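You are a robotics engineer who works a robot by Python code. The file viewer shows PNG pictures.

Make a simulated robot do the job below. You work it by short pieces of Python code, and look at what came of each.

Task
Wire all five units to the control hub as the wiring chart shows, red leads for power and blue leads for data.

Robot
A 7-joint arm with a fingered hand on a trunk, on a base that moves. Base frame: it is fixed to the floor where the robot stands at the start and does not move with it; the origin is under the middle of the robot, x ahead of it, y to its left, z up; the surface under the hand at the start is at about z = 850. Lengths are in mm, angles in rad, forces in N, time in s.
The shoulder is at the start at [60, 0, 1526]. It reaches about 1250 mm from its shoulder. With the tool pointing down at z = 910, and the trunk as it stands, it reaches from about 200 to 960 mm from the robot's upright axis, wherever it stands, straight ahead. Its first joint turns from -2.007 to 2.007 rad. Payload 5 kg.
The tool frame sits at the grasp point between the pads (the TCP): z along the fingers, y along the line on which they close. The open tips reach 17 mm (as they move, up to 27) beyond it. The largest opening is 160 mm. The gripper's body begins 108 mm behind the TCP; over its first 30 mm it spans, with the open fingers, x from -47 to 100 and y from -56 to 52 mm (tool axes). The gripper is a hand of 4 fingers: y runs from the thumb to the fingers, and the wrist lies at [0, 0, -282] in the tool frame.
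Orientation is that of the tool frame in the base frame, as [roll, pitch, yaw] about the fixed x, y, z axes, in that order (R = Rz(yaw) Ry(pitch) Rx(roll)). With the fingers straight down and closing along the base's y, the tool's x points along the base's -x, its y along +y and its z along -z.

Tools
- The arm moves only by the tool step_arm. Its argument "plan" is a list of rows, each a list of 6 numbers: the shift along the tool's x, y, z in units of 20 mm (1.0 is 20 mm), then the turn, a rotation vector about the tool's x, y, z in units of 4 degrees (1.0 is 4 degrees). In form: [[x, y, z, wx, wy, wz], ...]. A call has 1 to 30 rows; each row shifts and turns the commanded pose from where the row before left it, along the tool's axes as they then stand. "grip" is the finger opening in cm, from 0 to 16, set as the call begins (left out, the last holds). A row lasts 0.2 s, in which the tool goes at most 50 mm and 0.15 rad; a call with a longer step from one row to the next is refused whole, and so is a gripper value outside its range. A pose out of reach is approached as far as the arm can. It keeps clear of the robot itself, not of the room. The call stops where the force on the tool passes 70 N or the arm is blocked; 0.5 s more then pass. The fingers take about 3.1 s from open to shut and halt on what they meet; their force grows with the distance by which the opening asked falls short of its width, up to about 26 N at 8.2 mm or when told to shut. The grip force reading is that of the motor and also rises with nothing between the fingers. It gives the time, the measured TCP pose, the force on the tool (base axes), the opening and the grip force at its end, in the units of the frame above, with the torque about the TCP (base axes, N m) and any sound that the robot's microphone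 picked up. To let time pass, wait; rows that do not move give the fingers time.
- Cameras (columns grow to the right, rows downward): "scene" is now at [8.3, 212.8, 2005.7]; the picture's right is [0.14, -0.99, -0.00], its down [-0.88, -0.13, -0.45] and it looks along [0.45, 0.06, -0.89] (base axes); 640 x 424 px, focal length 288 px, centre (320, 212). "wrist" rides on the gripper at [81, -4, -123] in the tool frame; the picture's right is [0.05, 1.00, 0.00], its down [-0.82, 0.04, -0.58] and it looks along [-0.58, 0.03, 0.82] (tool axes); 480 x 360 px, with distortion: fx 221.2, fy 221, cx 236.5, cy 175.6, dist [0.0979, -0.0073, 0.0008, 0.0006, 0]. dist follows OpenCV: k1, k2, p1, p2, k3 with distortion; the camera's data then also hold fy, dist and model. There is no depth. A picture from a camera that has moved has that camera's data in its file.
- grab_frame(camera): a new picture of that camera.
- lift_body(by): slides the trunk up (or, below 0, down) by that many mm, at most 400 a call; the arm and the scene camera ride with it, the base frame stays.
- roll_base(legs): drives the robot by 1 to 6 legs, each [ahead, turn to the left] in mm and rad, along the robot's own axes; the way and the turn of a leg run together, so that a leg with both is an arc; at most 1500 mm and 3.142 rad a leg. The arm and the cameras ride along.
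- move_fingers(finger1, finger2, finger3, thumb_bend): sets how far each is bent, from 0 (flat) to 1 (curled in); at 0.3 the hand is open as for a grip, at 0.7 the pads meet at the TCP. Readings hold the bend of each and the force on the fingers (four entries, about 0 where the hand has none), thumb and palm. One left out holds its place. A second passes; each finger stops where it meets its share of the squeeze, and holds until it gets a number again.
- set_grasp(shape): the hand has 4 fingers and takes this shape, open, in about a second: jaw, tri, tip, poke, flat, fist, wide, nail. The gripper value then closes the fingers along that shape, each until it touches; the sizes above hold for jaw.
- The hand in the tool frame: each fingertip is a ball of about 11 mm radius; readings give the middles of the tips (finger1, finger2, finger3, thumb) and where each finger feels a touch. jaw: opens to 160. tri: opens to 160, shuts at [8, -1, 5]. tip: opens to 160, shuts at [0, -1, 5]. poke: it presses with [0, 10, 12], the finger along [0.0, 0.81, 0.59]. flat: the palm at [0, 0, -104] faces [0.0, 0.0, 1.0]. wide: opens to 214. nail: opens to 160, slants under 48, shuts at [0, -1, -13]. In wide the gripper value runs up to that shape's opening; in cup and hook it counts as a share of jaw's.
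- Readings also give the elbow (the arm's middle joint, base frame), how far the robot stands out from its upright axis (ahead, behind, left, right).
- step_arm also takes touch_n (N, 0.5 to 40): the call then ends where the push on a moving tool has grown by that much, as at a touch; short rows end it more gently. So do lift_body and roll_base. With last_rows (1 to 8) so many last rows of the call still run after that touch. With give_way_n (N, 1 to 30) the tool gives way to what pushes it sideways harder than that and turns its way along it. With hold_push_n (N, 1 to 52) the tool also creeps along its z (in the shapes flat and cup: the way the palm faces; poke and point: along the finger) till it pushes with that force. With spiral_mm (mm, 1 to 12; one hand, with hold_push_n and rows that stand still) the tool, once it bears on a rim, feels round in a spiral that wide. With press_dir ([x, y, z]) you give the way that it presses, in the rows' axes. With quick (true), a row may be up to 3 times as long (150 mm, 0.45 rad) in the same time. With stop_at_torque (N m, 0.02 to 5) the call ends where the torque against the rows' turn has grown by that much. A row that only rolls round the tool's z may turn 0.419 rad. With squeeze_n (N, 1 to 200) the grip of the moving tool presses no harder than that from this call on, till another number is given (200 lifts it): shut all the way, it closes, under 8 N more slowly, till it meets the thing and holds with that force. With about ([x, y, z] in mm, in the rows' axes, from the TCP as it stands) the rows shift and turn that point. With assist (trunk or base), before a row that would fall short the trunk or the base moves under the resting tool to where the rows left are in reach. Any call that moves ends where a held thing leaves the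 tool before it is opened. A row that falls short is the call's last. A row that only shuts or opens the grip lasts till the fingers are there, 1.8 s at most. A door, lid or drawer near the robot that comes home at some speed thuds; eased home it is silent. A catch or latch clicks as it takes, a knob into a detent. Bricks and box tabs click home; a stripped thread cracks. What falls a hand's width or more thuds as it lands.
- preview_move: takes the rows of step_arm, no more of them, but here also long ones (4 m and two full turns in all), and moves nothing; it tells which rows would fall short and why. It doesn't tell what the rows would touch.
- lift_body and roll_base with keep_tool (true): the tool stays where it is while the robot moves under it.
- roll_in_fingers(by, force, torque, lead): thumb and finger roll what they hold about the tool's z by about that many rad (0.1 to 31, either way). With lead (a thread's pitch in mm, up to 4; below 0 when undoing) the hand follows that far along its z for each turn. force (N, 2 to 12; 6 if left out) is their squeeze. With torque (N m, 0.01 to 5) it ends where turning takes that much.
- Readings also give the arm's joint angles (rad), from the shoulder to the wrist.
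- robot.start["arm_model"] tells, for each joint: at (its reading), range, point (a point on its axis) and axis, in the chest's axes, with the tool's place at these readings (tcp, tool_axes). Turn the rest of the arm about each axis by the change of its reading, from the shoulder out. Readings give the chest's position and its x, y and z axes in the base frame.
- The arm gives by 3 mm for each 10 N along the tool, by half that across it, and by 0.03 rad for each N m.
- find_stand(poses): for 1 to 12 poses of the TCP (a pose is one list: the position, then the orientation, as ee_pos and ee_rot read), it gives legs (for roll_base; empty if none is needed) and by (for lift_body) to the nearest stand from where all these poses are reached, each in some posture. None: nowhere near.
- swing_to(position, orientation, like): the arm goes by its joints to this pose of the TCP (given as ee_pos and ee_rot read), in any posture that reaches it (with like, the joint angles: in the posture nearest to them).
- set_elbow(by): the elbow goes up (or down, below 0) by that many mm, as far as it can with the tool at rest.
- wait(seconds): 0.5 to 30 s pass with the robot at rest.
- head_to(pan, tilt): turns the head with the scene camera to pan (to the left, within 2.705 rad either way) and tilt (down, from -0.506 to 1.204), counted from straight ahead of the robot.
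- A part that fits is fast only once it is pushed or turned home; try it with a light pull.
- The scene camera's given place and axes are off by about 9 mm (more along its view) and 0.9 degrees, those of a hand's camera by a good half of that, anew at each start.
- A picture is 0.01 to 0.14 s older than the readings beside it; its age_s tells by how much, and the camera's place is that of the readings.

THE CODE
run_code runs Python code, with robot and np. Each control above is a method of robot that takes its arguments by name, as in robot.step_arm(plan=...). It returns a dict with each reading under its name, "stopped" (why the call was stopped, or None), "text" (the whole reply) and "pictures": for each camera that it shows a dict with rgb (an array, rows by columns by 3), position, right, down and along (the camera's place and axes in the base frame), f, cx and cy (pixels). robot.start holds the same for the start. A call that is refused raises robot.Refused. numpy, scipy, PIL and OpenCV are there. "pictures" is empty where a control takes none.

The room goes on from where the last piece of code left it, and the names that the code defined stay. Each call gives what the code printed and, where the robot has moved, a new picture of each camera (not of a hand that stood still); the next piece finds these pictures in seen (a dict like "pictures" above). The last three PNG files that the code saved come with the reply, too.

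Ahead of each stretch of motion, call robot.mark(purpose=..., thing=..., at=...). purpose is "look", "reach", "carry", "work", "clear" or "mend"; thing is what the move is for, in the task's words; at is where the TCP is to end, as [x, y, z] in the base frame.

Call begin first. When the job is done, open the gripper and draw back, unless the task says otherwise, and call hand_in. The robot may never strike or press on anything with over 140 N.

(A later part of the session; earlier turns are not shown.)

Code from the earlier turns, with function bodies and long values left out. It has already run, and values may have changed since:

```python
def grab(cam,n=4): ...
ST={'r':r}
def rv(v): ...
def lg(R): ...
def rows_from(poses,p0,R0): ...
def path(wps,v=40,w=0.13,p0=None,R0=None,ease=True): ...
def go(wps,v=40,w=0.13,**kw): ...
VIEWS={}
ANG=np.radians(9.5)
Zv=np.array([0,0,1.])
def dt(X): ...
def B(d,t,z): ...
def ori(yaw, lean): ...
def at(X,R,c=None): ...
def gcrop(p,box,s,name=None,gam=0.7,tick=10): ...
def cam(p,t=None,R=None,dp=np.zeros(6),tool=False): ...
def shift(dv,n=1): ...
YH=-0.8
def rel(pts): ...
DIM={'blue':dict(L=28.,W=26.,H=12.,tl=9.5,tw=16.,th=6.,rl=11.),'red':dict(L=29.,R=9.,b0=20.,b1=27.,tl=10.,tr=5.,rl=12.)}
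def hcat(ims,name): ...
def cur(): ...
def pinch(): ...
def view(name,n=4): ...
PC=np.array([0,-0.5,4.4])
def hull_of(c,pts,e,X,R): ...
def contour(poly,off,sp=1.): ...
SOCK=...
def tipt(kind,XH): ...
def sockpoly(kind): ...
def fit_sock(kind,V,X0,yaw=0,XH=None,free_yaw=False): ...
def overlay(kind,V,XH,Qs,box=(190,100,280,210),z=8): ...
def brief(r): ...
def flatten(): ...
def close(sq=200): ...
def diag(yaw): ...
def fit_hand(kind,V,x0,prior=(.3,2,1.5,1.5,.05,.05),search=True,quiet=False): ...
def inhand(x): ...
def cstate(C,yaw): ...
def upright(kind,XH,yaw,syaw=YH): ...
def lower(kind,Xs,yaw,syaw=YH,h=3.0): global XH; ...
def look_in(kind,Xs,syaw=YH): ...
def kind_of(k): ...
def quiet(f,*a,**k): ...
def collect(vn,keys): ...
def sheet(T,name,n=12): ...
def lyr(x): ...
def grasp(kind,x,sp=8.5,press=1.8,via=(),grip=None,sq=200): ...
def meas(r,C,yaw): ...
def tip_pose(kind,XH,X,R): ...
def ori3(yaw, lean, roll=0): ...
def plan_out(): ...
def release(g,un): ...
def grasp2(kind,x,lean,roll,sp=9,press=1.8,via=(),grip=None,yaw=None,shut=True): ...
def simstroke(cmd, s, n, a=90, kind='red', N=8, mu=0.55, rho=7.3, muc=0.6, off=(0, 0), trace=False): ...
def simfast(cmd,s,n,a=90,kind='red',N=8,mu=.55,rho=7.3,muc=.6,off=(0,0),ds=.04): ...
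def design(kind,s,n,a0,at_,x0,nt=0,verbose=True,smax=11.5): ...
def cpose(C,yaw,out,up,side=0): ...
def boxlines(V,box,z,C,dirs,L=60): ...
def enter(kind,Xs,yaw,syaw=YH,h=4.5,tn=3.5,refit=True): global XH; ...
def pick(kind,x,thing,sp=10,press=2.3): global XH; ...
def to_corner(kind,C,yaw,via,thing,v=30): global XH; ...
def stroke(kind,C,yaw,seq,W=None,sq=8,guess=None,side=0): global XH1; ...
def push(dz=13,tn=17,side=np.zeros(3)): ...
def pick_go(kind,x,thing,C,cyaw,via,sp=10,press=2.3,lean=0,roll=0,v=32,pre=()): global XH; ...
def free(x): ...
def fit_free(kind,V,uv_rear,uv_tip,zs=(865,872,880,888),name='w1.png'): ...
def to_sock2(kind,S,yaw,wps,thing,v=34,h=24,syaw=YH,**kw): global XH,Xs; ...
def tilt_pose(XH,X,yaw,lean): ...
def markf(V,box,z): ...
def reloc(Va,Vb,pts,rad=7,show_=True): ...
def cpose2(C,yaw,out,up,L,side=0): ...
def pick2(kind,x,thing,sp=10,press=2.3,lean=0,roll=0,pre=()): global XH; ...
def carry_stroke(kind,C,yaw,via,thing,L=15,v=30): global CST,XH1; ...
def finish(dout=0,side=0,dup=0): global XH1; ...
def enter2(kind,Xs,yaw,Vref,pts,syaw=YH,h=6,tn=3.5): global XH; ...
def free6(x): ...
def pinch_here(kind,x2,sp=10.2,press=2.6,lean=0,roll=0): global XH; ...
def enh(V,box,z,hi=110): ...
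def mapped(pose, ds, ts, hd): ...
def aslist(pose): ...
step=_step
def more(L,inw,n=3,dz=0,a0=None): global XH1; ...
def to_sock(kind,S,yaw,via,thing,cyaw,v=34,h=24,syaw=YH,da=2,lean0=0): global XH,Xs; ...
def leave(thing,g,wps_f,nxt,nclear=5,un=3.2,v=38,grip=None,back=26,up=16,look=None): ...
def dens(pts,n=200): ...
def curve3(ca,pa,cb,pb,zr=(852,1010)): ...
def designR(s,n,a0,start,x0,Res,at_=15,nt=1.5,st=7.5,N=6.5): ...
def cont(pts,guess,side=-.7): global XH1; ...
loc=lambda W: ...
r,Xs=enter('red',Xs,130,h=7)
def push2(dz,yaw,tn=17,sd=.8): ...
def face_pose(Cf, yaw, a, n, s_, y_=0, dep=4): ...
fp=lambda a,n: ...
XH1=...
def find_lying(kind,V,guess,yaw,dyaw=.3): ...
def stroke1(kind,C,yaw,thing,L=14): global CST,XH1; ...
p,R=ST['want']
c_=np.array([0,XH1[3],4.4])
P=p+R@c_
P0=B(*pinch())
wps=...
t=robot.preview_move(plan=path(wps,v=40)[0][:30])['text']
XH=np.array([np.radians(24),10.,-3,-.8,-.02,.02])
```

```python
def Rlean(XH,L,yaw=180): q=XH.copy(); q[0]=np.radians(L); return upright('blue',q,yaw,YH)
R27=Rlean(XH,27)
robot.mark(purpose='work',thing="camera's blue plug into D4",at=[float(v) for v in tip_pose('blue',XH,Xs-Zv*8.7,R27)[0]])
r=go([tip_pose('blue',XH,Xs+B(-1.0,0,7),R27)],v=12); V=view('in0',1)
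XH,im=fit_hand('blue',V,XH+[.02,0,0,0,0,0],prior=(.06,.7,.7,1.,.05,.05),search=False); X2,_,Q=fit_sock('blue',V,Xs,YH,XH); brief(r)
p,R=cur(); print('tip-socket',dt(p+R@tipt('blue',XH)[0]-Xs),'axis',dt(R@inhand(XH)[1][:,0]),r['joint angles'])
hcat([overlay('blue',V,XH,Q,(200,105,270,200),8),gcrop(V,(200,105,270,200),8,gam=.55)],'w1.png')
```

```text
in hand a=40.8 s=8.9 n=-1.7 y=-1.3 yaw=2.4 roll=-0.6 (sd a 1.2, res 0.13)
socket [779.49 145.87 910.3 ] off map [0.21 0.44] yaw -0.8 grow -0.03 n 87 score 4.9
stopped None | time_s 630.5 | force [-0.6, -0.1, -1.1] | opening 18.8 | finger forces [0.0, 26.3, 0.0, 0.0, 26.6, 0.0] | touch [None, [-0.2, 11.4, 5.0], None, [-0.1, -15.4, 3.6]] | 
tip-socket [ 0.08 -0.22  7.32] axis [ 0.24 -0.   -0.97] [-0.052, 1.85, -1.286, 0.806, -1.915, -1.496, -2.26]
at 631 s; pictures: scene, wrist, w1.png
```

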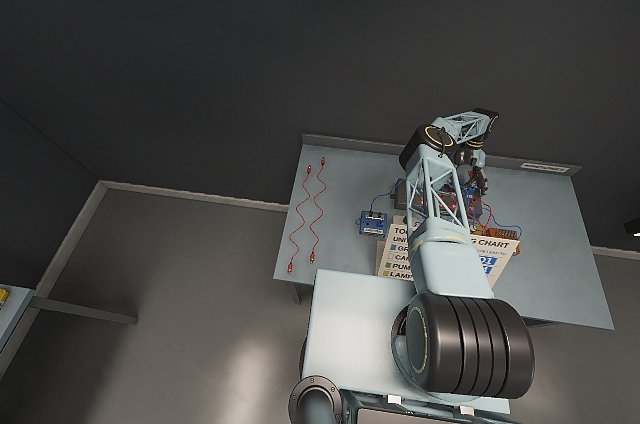

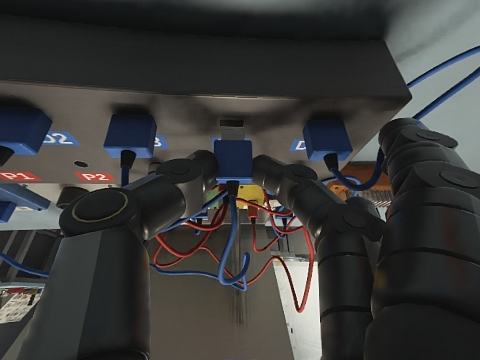

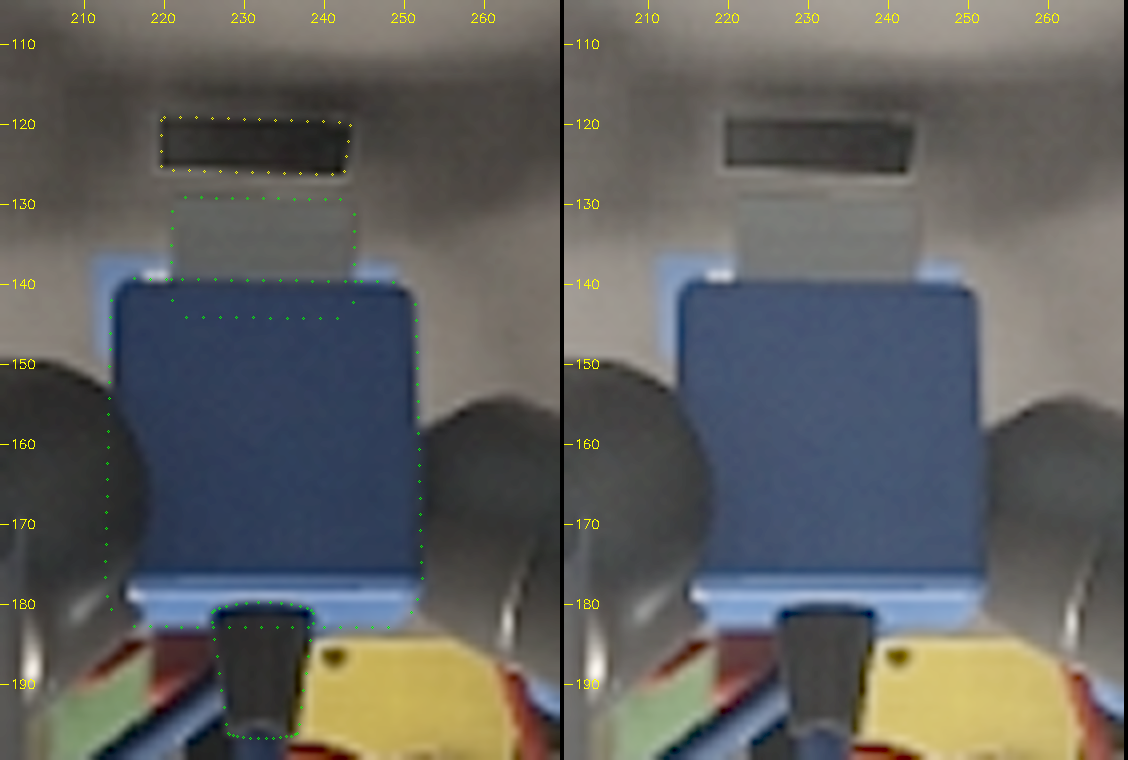

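```python
import inspect
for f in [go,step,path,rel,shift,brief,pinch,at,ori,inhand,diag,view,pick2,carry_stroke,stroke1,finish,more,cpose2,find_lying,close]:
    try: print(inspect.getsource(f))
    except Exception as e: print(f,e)
print(DIM,PC,XH,Xs,dt(Xs))
V=view('now'); XHn,im=fit_hand('blue',V,XH,prior=(.05,.7,.7,1.,.05,.05),search=False)
X2,_,Q=fit_sock('blue',V,Xs,YH,XHn)
hcat([overlay('blue',V,XHn,Q,(190,90,280,210),6),gcrop(V,(190,90,280,210),6,gam=.55)],'w1.png')
```

```text
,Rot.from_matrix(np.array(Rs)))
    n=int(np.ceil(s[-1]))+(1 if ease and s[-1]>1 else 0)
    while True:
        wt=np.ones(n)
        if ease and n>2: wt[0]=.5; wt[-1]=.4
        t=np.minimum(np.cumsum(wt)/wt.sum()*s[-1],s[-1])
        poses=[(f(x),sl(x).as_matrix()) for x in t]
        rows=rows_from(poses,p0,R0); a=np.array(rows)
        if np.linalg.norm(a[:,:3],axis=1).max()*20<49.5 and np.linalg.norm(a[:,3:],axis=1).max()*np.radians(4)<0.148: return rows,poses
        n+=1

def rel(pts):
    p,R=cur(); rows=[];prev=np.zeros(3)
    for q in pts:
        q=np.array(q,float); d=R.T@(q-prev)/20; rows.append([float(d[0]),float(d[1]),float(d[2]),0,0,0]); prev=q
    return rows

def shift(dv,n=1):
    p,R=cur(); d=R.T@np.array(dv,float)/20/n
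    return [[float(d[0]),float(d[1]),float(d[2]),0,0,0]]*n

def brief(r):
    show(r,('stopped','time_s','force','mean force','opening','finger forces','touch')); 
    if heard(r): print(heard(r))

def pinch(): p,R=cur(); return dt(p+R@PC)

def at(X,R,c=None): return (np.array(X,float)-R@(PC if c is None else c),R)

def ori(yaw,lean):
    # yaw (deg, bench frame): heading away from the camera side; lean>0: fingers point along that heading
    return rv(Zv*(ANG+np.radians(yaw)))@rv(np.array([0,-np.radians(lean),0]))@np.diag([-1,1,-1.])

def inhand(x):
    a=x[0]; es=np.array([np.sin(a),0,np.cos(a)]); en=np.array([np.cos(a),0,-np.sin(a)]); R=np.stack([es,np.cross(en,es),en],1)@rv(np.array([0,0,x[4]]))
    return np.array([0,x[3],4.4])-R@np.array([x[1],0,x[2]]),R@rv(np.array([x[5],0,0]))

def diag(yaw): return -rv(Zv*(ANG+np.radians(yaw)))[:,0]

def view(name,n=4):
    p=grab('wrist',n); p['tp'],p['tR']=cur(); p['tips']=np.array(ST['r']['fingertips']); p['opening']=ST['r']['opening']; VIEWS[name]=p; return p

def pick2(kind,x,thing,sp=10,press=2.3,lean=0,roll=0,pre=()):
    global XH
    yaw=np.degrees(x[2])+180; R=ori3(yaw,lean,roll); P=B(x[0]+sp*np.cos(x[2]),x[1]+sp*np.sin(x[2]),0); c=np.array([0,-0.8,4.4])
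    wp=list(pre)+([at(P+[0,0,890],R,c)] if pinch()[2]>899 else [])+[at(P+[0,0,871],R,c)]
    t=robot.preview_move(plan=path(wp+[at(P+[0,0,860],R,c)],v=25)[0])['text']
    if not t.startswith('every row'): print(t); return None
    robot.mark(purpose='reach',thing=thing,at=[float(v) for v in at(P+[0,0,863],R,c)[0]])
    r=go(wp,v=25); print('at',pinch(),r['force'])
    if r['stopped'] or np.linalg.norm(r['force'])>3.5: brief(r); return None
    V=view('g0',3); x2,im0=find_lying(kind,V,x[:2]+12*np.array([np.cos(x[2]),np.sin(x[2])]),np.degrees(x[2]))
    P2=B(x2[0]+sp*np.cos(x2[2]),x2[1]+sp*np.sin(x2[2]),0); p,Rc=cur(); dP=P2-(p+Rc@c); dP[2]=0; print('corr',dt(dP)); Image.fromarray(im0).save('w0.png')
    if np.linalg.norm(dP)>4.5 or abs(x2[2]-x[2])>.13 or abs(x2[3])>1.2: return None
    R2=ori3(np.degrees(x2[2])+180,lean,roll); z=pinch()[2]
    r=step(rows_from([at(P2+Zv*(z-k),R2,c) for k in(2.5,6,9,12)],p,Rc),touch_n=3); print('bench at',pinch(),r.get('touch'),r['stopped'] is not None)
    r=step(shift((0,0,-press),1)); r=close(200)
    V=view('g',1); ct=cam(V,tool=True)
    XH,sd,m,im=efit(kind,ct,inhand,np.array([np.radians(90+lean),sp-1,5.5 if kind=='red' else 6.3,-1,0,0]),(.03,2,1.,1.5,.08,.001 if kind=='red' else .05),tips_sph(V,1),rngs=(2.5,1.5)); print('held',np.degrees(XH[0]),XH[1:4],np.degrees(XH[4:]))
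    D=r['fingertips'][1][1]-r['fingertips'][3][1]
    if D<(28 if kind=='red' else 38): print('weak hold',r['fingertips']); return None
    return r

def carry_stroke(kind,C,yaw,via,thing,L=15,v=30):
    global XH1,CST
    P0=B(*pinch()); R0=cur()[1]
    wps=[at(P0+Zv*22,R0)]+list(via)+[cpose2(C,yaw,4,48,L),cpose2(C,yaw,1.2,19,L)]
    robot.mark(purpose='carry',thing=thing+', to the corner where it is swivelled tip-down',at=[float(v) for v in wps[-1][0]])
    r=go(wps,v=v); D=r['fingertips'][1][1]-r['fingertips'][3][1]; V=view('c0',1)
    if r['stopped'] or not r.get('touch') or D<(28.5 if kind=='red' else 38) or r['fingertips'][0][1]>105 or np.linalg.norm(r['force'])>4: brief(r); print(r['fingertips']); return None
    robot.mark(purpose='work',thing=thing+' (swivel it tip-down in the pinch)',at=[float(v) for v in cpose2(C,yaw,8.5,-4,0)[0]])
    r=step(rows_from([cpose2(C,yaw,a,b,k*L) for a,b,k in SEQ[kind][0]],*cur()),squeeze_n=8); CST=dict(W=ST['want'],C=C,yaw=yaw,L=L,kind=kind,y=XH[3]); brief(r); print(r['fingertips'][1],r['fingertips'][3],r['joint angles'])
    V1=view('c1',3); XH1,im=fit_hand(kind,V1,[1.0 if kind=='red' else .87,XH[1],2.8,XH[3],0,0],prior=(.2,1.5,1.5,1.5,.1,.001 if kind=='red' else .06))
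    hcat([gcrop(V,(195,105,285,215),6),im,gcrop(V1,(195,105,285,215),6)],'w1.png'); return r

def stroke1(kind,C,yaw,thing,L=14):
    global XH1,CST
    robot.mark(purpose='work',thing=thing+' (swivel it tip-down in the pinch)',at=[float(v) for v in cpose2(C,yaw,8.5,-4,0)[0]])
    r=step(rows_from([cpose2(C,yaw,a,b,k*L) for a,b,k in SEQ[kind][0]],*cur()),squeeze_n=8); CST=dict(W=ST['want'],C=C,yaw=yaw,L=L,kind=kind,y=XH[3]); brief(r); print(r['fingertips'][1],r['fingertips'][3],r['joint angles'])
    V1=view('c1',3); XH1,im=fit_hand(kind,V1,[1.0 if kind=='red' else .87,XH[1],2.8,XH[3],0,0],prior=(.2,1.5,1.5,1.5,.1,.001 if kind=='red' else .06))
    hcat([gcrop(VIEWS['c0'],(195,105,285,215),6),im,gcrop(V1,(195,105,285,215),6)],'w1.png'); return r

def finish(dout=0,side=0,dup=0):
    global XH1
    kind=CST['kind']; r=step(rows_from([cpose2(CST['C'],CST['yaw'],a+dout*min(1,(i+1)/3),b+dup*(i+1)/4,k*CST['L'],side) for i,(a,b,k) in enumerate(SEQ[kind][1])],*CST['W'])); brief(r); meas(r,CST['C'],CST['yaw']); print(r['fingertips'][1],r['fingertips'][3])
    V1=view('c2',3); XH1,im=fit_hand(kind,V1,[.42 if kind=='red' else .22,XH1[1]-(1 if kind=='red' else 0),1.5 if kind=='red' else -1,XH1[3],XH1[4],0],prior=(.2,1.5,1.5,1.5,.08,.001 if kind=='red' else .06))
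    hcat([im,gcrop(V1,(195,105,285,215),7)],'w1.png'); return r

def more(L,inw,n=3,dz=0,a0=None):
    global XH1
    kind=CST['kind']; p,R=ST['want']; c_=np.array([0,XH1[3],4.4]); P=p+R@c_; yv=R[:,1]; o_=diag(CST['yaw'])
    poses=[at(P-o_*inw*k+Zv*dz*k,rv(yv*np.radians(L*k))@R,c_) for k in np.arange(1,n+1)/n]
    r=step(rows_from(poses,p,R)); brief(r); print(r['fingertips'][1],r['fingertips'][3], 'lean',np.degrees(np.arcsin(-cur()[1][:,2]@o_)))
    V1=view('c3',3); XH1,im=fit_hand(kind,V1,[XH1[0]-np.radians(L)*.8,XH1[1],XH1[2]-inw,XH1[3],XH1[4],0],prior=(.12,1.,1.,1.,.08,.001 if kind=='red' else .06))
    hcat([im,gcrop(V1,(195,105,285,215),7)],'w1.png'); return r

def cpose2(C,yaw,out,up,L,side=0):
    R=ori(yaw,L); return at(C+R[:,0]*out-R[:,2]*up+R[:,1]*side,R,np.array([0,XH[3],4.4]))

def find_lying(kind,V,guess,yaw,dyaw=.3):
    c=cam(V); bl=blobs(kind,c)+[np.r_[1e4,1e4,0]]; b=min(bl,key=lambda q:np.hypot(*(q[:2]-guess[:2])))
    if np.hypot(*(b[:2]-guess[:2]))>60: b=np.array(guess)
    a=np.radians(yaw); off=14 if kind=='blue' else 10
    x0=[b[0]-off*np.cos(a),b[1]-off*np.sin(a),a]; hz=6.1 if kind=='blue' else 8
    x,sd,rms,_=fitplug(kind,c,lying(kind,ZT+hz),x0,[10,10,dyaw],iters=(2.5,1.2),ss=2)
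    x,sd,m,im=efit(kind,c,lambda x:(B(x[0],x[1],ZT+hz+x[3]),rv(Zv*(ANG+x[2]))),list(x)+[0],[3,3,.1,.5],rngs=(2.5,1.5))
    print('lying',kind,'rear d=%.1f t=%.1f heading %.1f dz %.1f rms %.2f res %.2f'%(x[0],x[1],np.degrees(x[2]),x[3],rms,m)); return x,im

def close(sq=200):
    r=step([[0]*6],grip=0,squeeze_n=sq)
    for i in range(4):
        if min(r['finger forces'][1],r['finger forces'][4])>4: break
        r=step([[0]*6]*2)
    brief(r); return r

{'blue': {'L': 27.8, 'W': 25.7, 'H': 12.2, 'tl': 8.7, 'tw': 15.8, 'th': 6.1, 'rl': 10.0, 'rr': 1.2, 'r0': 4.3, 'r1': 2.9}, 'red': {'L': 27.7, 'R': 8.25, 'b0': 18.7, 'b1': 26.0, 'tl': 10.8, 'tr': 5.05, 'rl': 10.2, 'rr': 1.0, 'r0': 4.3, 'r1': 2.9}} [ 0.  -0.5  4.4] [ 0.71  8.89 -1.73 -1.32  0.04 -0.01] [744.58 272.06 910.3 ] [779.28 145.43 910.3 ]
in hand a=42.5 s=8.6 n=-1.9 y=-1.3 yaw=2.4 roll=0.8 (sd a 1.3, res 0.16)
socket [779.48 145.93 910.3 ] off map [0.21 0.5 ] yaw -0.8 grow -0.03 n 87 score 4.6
at 633 s; pictures: w1.png
```

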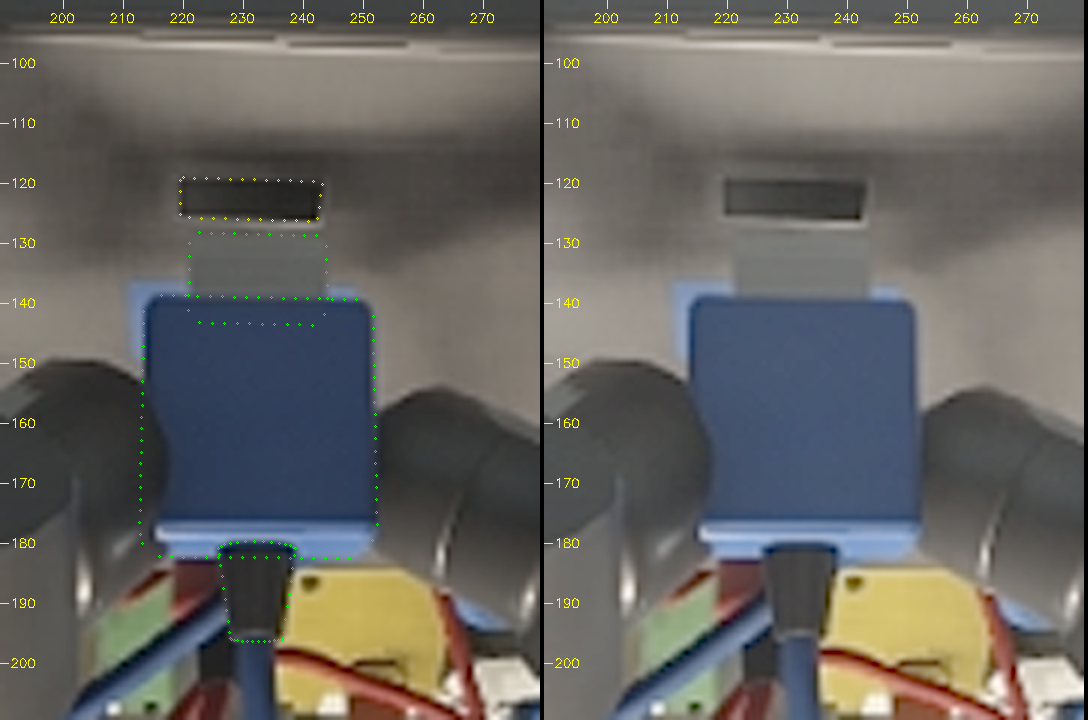

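```python
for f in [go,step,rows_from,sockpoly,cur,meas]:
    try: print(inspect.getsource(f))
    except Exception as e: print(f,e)
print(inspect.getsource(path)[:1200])
p,R=cur(); X,Rp=tipt('blue',XHn); print(dt(p+R@X-X2), dt(R@Rp[:,0]), dt(R@Rp[:,1]), dt(R@Rp[:,2]))
r=ST['r']; print(r['force'],r['joint angles'],r['fingertips'],r['finger forces'],r['opening'])
print(pinch(), [dt(p+R@np.array(q)) for q in r['fingertips']])
```

```text
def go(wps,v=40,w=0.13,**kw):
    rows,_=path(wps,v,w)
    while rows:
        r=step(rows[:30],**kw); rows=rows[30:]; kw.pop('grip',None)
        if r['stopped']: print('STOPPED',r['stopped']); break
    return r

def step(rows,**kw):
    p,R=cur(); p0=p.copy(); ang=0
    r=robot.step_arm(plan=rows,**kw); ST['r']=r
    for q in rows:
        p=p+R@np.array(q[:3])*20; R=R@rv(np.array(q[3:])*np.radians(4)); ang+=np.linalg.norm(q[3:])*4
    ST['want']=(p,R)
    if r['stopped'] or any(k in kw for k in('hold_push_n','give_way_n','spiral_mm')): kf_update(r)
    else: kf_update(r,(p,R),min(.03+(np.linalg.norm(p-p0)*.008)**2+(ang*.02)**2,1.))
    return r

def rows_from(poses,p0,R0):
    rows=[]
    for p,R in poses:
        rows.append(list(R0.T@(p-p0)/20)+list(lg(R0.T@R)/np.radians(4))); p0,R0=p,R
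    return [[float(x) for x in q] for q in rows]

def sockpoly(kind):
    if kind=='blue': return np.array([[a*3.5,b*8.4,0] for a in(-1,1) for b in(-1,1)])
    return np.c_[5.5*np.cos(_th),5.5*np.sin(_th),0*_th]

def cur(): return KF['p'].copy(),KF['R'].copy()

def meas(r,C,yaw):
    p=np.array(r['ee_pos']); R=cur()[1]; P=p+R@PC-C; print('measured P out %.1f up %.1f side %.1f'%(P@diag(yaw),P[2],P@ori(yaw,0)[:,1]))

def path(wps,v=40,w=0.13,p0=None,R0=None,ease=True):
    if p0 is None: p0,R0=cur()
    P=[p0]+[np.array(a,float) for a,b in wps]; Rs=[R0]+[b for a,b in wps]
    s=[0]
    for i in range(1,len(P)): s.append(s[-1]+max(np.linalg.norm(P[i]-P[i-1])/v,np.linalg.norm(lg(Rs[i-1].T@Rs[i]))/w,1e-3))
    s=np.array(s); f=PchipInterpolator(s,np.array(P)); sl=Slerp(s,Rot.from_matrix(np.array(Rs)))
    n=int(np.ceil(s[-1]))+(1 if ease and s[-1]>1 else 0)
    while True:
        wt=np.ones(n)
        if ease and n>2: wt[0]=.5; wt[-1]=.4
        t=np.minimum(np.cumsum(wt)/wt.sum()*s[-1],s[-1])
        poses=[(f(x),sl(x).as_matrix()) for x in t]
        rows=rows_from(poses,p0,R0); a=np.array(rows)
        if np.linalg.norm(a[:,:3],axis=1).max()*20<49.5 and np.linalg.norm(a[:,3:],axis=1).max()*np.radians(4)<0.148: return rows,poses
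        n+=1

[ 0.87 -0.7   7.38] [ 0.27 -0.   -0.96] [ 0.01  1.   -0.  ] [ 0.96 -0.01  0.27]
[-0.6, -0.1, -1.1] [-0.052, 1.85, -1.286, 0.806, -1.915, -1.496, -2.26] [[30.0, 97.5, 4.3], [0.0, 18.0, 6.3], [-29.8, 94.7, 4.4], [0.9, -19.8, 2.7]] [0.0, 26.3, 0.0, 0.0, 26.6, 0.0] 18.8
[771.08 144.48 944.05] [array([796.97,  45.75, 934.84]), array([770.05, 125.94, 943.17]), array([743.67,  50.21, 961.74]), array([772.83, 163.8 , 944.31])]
at 633 s; pictures: none, as the robot has not moved
```

```python
XH=(XH+XHn)/2; Xs=Xs*.25+X2*.75
p,R=cur(); T0=p+R@tipt('blue',XH)[0]; print(dt(T0-Xs))
robot.mark(purpose='work',thing='blue lead of the CAMERA: plug into D4 of the hub',at=[float(v) for v in p-Zv*18])
pts=[Xs+B(a,0,z)-T0 for a,z in[(.2,4),(.15,1.5),(.15,-.6),(.4,-2.6)]]
r=step(rel(pts),touch_n=3); brief(r)
V=view('in'); XH2,im=fit_hand('blue',V,XH,prior=(.05,.7,.7,1.,.05,.05),search=False); p,R=cur(); print('tip-socket',dt(p+R@tipt('blue',XH2)[0]-Xs), dt(np.array(r['ee_pos'])-p))
Q=contour(*hull_of(cam(V),sockpoly('blue'),0,Xs,rv(Zv*(ANG+np.radians(YH)))),1.)[0]
hcat([overlay('blue',V,XH2,Q,(205,105,265,175),9),gcrop(V,(205,105,265,175),9,gam=.55)],'w1.png')
```

```text
[ 0.42 -0.59  7.35]
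stopped None | time_s 634.3 | force [-0.2, -0.6, 1.8] | opening 18.8 | finger forces [0.0, 26.3, 0.0, 0.0, 26.6, 0.0] | touch [None, [0.0, 11.9, 4.3], None, [0.6, -15.4, 3.6]] | 
in hand a=41.4 s=9.0 n=-1.6 y=-1.3 yaw=2.9 roll=1.7 (sd a 0.9, res 0.09)
tip-socket [ 0.12  0.25 -2.03] [ 0.49 -0.63  0.72]
at 635 s; pictures: scene, wrist, w1.png
```

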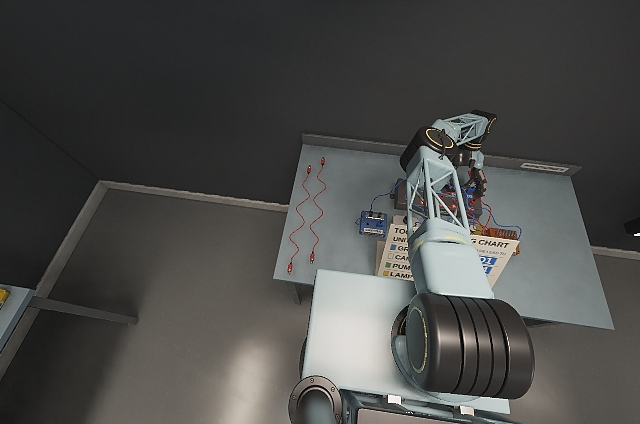

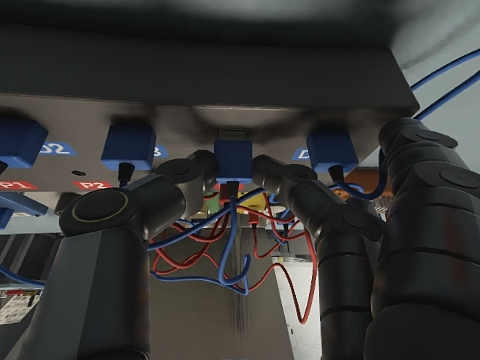

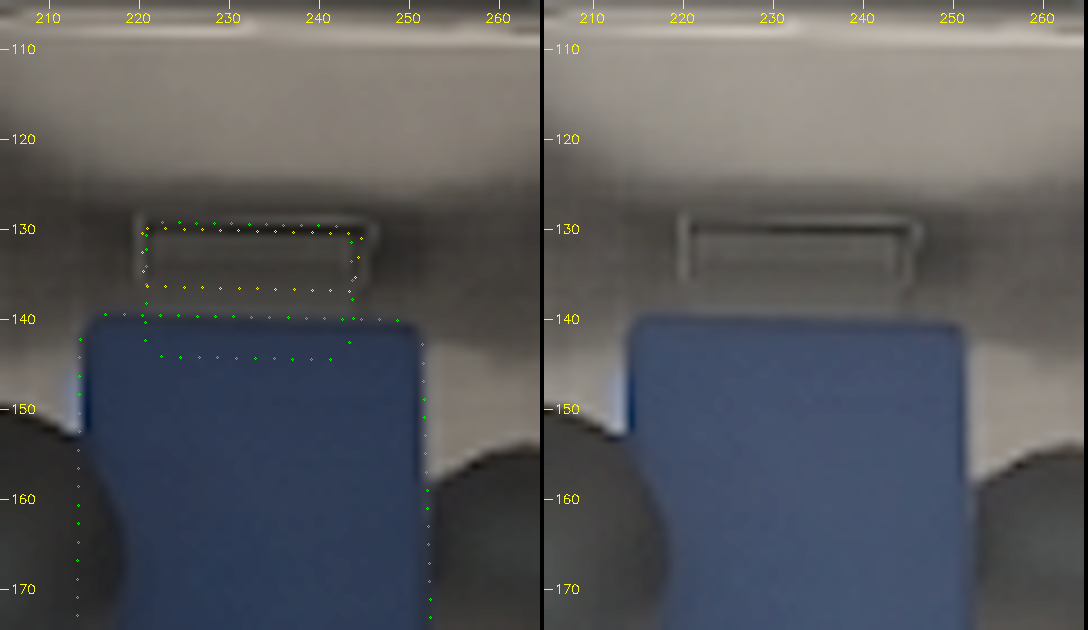

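```python
XH=XH2.copy(); XH[5]=np.radians(.8); XH[4]=np.radians(2.6)
XHf=XH.copy(); XHf[0]=np.radians(20)
pf,Rf=tip_pose('blue',XHf,Xs+B(.6,0,-3.2),Rlean(XHf,20))
p,R=cur(); P0=p+R@PC; P1=pf+Rf@PC; print(dt(P1-P0), np.degrees(lg(R.T@Rf)))
w=lg(R.T@Rf)
poses=[at(P0+(P1-P0)*k,R@rv(w*k)) for k in(0,.15,.35,.55,.75,.9,1)]
print(robot.preview_move(plan=rows_from(poses,p,R))['text'][:80])
r=step(rows_from(poses,p,R)+[[0]*6],squeeze_n=6); brief(r); print(r['fingertips'])
V=view('in'); XH2,im=fit_hand('blue',V,XHf,prior=(.15,1,1,1.,.05,.05),search=False); p,R=cur(); print('tip-socket',dt(p+R@tipt('blue',XH2)[0]-Xs), dt(np.array(r['ee_pos'])-p), dt(R@tipt('blue',XH2)[1][:,0]))
Q=contour(*hull_of(cam(V),sockpoly('blue'),0,Xs,rv(Zv*(ANG+np.radians(YH)))),1.)[0]
hcat([overlay('blue',V,XH2,Q,(200,105,270,205),7),gcrop(V,(200,105,270,205),7,gam=.55)],'w1.png')
```

```text
[ 7.28 -0.1   0.1 ] [-0.21  7.01 -0.37]
every row is in reach
fingertips at the last pose, as now bent (base frame): [[7
stopped None | time_s 638.5 | force [-1.9, -0.4, 1.7] | opening 18.0 | finger forces [0.1, 6.4, 0.0, 0.0, 6.3, 0.0] | touch [None, [-0.6, 10.9, 5.3], None, [-0.2, -14.8, 4.0]] | 
[[30.0, 94.1, 4.1], [0.0, 19.9, 6.7], [-29.8, 94.7, 4.4], [0.3, -22.3, 4.5]]
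in hand a=25.3 s=9.9 n=-0.6 y=-1.3 yaw=3.2 roll=3.0 (sd a 1.1, res 0.10)
tip-socket [ 1.48  0.36 -1.83] [-0.4  -0.46  1.3 ] [ 0.09  0.01 -1.  ]
at 639 s; pictures: scene, wrist, w1.png
```

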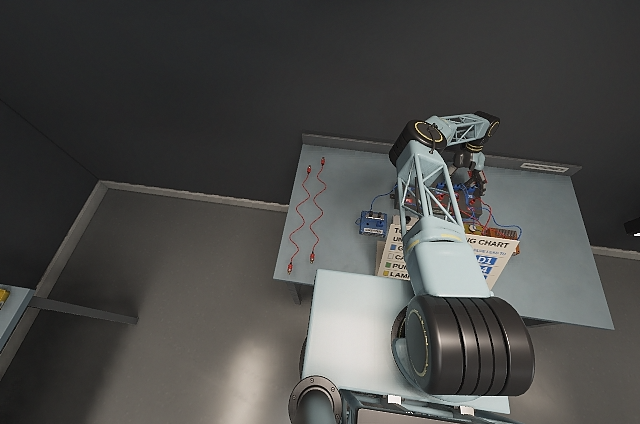

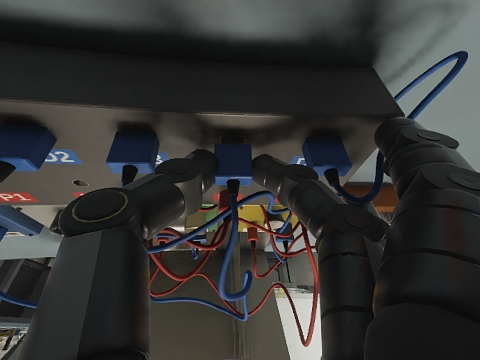

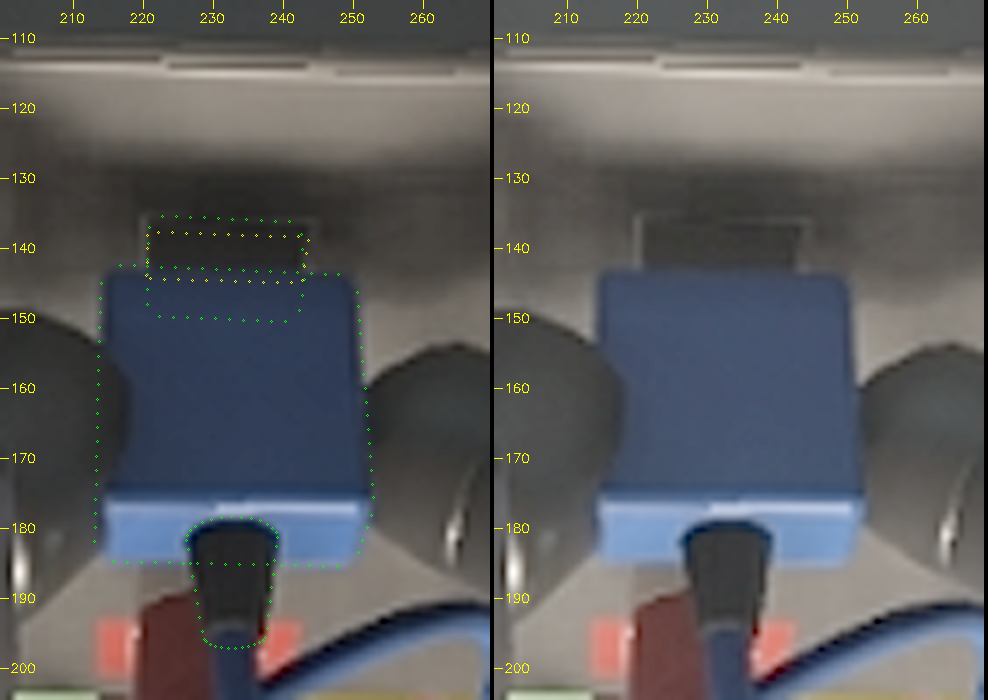

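```python
XH=XH2.copy()
r=step(shift(B(-.5,0,1.2),1)+[[0]*6],squeeze_n=200); brief(r); print(r['fingertips'])
V=view('in'); XH2,im=fit_hand('blue',V,XH,prior=(.05,.7,.7,1.,.05,.05),search=False); p,R=cur(); print('tip-socket',dt(p+R@tipt('blue',XH2)[0]-Xs), dt(np.array(r['ee_pos'])-p), dt(R@tipt('blue',XH2)[1][:,0]))
Q=contour(*hull_of(cam(V),sockpoly('blue'),0,Xs,rv(Zv*(ANG+np.radians(YH)))),1.)[0]
hcat([overlay('blue',V,XH2,Q,(210,120,255,160),12),gcrop(V,(210,120,255,160),12,gam=.5)],'w1.png')
```

```text
stopped None | time_s 639.5 | force [-0.9, 0.5, -0.9] | opening 17.5 | finger forces [0.1, 23.7, 0.0, 0.1, 23.8, 0.0] | touch [None, [-0.1, 11.8, 5.7], None, [0.1, -14.1, 4.4]] | 
[[30.4, 96.4, 3.8], [-0.5, 18.0, 5.9], [-29.8, 96.1, 3.5], [0.3, -20.2, 3.9]]
in hand a=24.8 s=10.1 n=-0.6 y=-0.9 yaw=3.4 roll=1.6 (sd a 1.1, res 0.09)
tip-socket [ 0.4   0.2  -0.49] [ 0.08 -0.35  0.37] [ 0.08  0.01 -1.  ]
at 640 s; pictures: scene, wrist, w1.png
```

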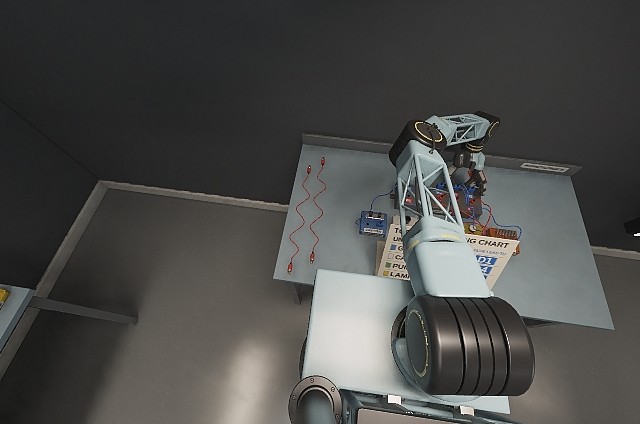

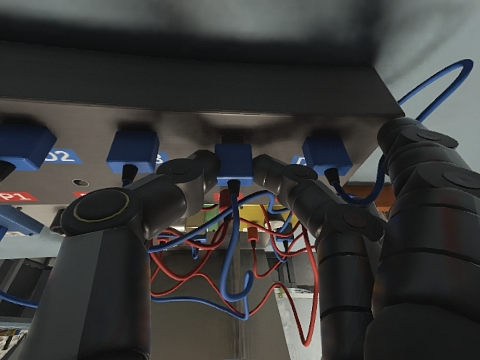

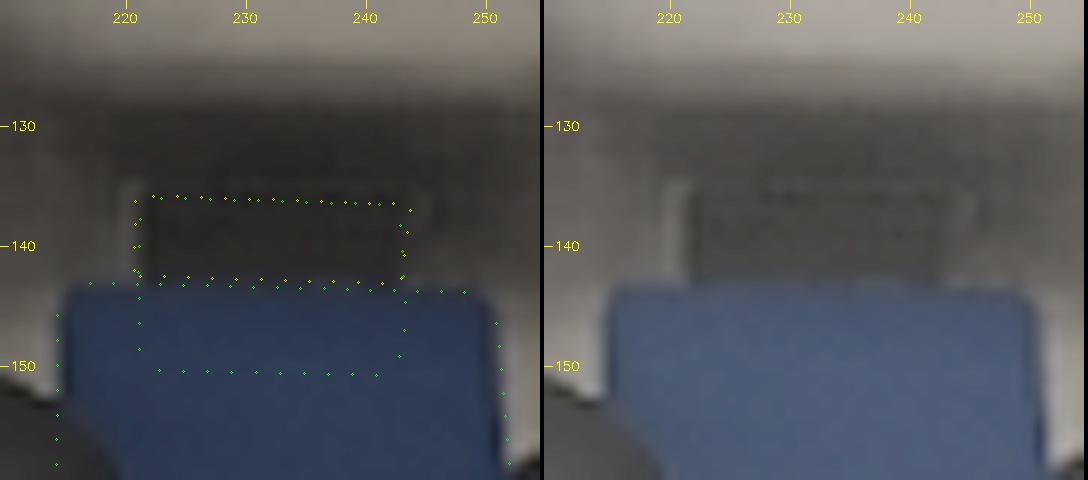

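```python
XH=XH2.copy()
r=step(rel([B(-.65,-.05,0),B(-.65,-.05,-1.5),B(-.5,-.05,-3),B(-.3,-.05,-4.4)]),touch_n=3.5); brief(r)
V=view('in'); XH2,im=fit_hand('blue',V,XH,prior=(.05,.7,.7,1.,.05,.05),search=False); p,R=cur(); print('tip-socket',dt(p+R@tipt('blue',XH2)[0]-Xs), dt(np.array(r['ee_pos'])-p), dt(R@tipt('blue',XH2)[1][:,0]))
Q=contour(*hull_of(cam(V),sockpoly('blue'),0,Xs,rv(Zv*(ANG+np.radians(YH)))),1.)[0]
hcat([overlay('blue',V,XH2,Q,(210,120,255,160),12),gcrop(V,(210,120,255,160),12,gam=.5)],'w1.png')
```

```text
stopped stopped in row 4: the force on the tool changed by as much as was asked; the commanded pose now lies on the row's line, as far along as the tool got | time_s 640.9 | force [-1.3, -0.2, 1.4] | opening 17.3 | finger forces [0.0, 24.6, 0.0, 0.1, 24.7, 0.0] | touch [None, [-0.1, 11.7, 6.3], None, [0.2, -13.2, 3.9]] | 
in hand a=25.1 s=10.1 n=-0.5 y=-0.7 yaw=3.4 roll=0.7 (sd a 1.0, res 0.05)
tip-socket [-0.23  0.6  -1.28] [ 0.75 -0.84  0.49] [ 0.08  0.01 -1.  ]
at 641 s; pictures: scene, wrist, w1.png
```

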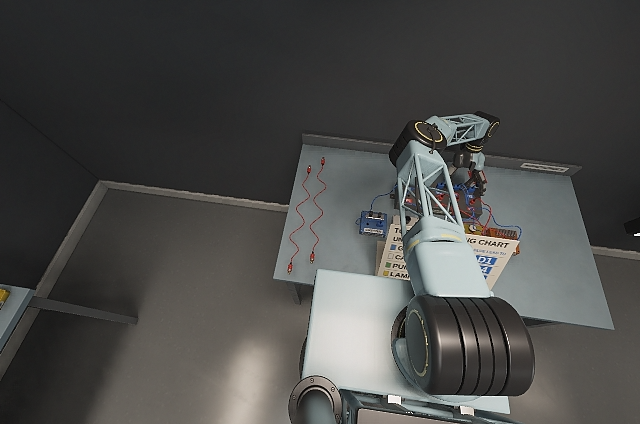

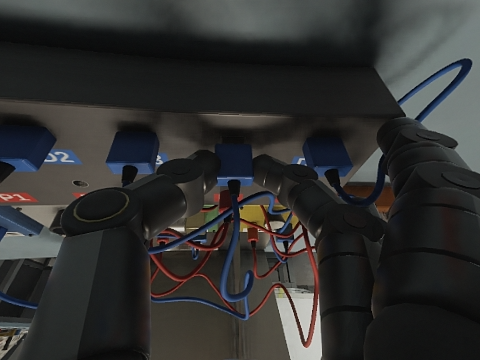

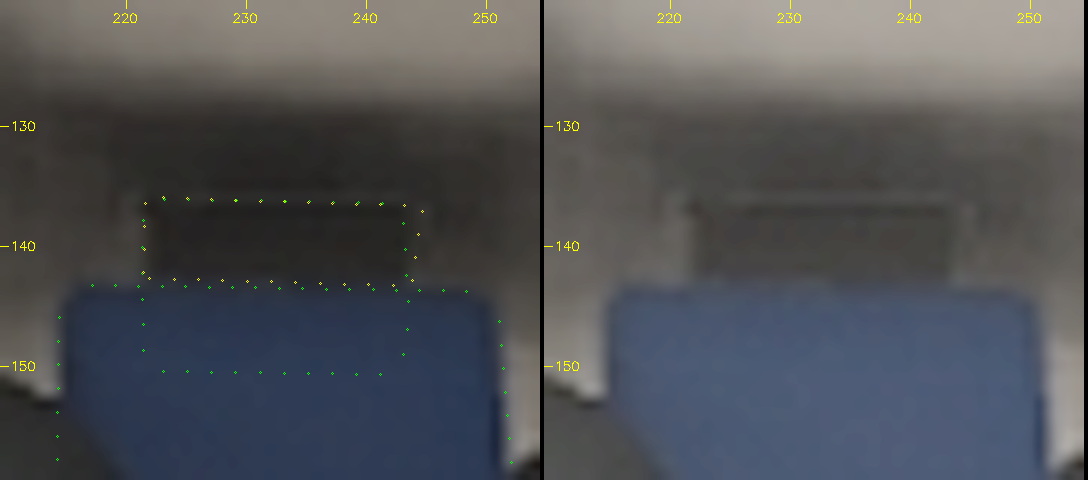

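```python
XH=XH2.copy(); z0=ST['r']['ee_pos'][2]
r=step(rel([B(-.6,0,-.8),B(-.9,0,-2.2),B(-.9,0,-3.6)])+[[0]*6],touch_n=7); brief(r); print('sank',z0-r['ee_pos'][2])
V=view('in'); XH2,im=fit_hand('blue',V,XH,prior=(.05,.7,.7,1.,.05,.05),search=False); p,R=cur(); print('tip-socket',dt(p+R@tipt('blue',XH2)[0]-Xs), dt(np.array(r['ee_pos'])-p), dt(R@tipt('blue',XH2)[1][:,0]))
Q=contour(*hull_of(cam(V),sockpoly('blue'),0,Xs,rv(Zv*(ANG+np.radians(YH)))),1.)[0]
hcat([overlay('blue',V,XH2,Q,(210,120,255,160),12),gcrop(V,(210,120,255,160),12,gam=.5)],'w1.png')
```

```text
stopped None | time_s 641.9 | force [-1.0, -0.1, 6.7] | opening 17.4 | finger forces [0.0, 25.3, 0.1, 0.0, 25.7, 0.0] | touch [None, [0.6, 11.9, 5.9], None, [0.6, -14.0, 4.1]] | 
sank 1.5
in hand a=24.9 s=10.6 n=-0.3 y=-0.7 yaw=3.2 roll=1.0 (sd a 1.0, res 0.11)
tip-socket [-0.91  0.31 -3.41] [ 0.98 -1.44  1.53] [ 0.08  0.01 -1.  ]
at 642 s; pictures: scene, wrist, w1.png
```

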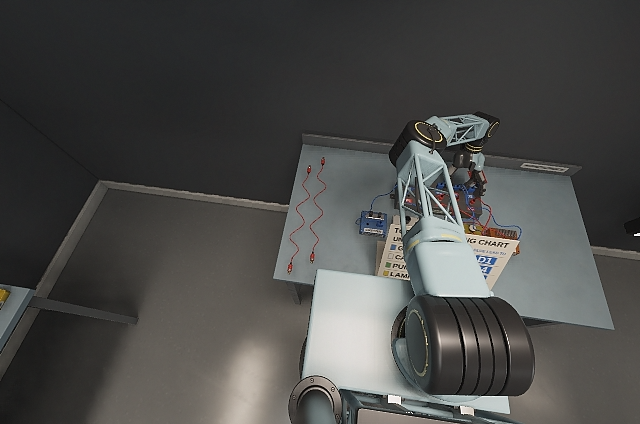

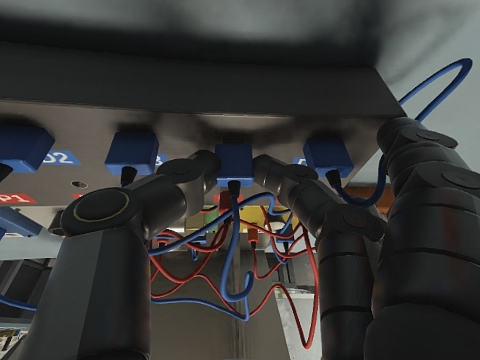

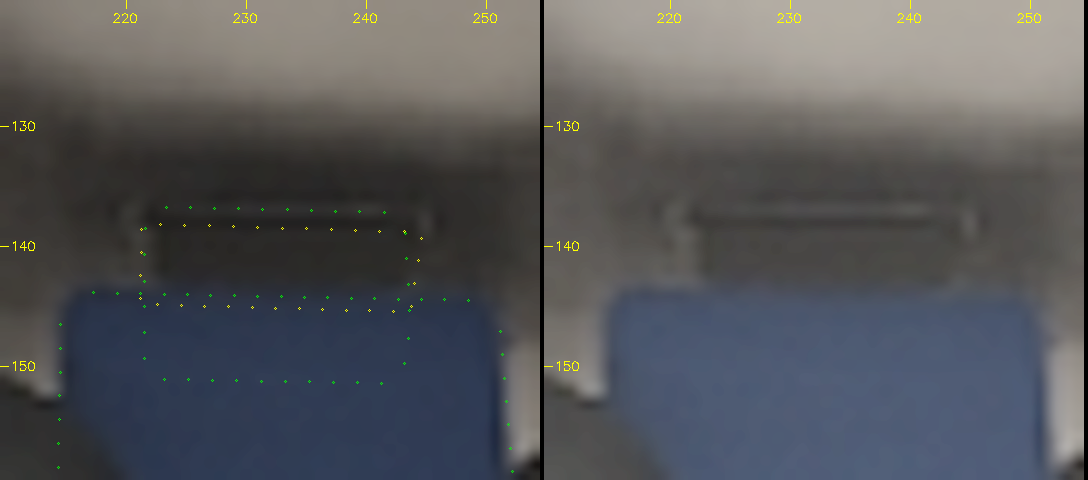

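```python
r=flatten(); print(r['fingertips'],r['finger forces'],r['force']); z0=r['ee_pos'][2]
r=step(rel([B(0,0,-1),B(0,0,-2.8),B(0.1,0,-4.6),B(0.2,0,-6.4),B(0.3,0,-8)])+[[0]*6],touch_n=10); brief(r); print('sank',z0-r['ee_pos'][2])
V=view('in'); XH2,im=fit_hand('blue',V,XH2,prior=(.05,.7,.7,1.,.05,.05),search=False); p,R=cur(); print('tip-socket',dt(p+R@tipt('blue',XH2)[0]-Xs), dt(np.array(r['ee_pos'])-p), dt(R@tipt('blue',XH2)[1][:,0]))
gcrop(V,(200,115,270,190),10,'w1.png',gam=.5)
```

```text
[[29.7, 121.0, -11.2], [-0.5, 18.0, 5.9], [-30.0, 123.4, -13.4], [0.0, -20.2, 3.2]] [0.0, 25.4, 0.0, 0.0, 25.6, 0.0] [-1.0, 0.3, 4.8]
stopped None | time_s 644.5 | force [-1.5, -0.4, 9.7] | opening 132.4 | finger forces [0.1, 27.6, 0.0, 0.0, 28.0, 0.0] | touch [None, [0.3, 12.2, 4.8], None, [-0.1, -14.0, 4.5]] | 
['heard: snap']
sank 5.600000000000023
in hand a=28.3 s=10.9 n=-0.7 y=-0.6 yaw=3.4 roll=0.8 (sd a 0.7, res 0.13)
tip-socket [ 1.36  0.37 -9.65] [ 0.24 -0.57  2.76] [ 0.14  0.01 -0.99]
at 644 s; pictures: scene, wrist, w1.png
```

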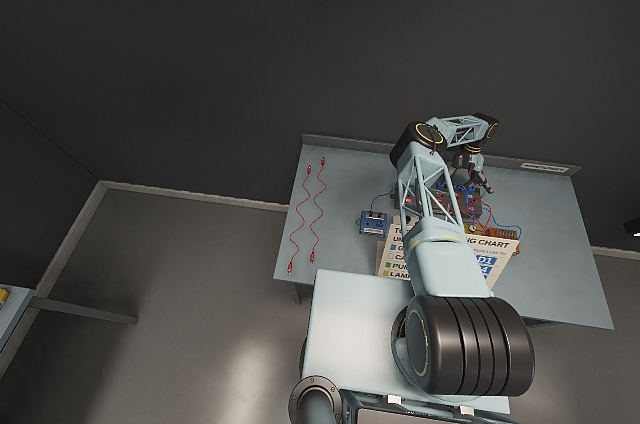

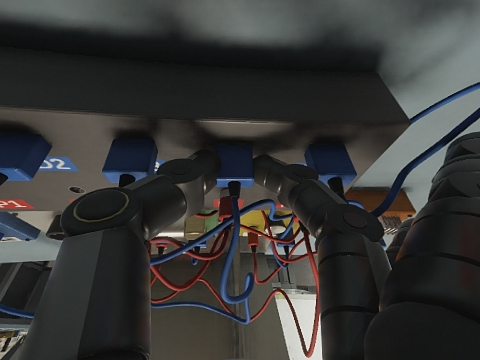

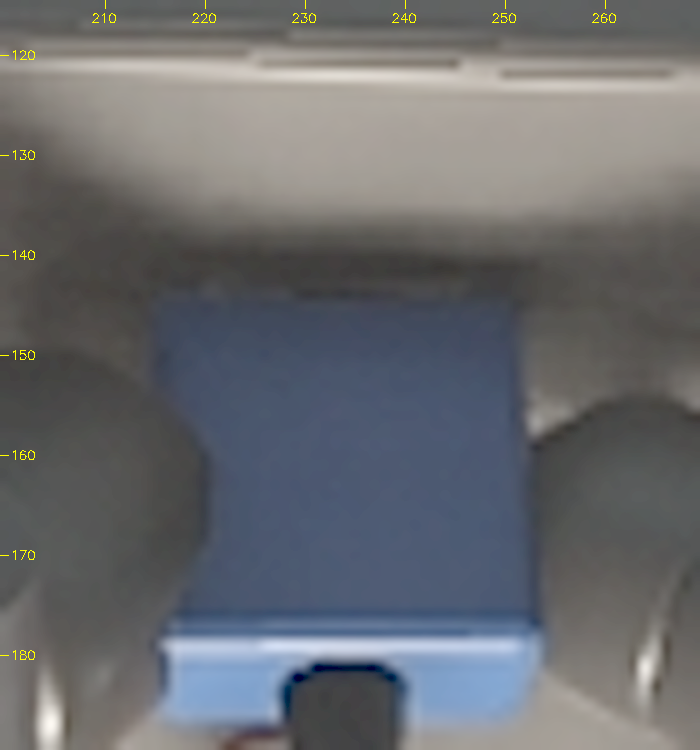

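```python
print({k:dt(v) for k,v in SOCK.items()})
V=VIEWS['in']; c=cam(V)
gcrop(V,(95,120,365,200),4,'w1.png',gam=.5)
```

```text
{'D5': array([779.57,  80.  , 910.3 ]), 'D4': array([779.7, 147. , 910.3]), 'D3': array([781.27, 212.3 , 910.3 ]), 'D2': array([782.12, 278.45, 910.3 ]), 'D1': array([781.97, 343.8 , 910.3 ]), 'P5': array([716.8,  80.2, 910.3]), 'P4': array([718.4, 147. , 910.3]), 'P3': array([719.2 , 213.15, 910.3 ]), 'P2': array([719. , 278.5, 910.3]), 'P1': array([719.8 , 344.65, 910.3 ]), 'HD': array([564.32, -79.21, 887.  ]), 'HP': array([564.94, -29.32, 886.99]), 'LD': array([566.22,  55.47, 886.94]), 'LP': array([566.67, 105.37, 887.01]), 'PuD': array([568.13, 190.15, 886.88]), 'PuP': array([567.6, 241.3, 887. ]), 'GD': array([571. , 461.4, 887. ]), 'GP': array([571.6, 511.3, 887. ]), 'CD': array([569. , 326.6, 887. ]), 'CP': array([569.7, 376.5, 887. ])}
at 644 s; pictures: w1.png
```

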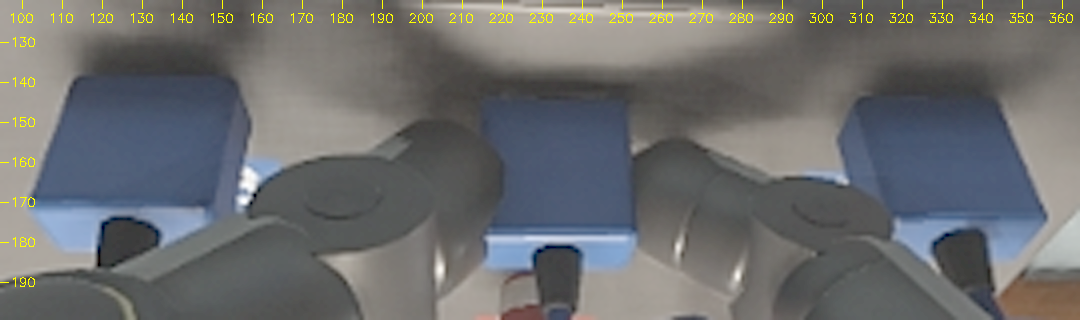

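```python
z0=ST['r']['ee_pos'][2]
r=step(rel([B(0.2,0,-1.2),B(0.5,0,-2.6),B(0.7,0,-3.8)])+[[0]*6],touch_n=8); brief(r); print('sank',z0-r['ee_pos'][2])
V=view('in'); gcrop(V,(95,120,365,200),4,'w1.png',gam=.5)
```

```text
stopped None | time_s 645.4 | force [-0.7, 0.1, 16.0] | opening 132.4 | finger forces [0.0, 28.6, 0.1, 0.0, 29.1, 0.0] | touch [None, [-0.8, 11.5, 5.3], None, [-0.4, -13.8, 4.3]] | 
sank 1.599999999999909
at 645 s; pictures: scene, wrist, w1.png
```

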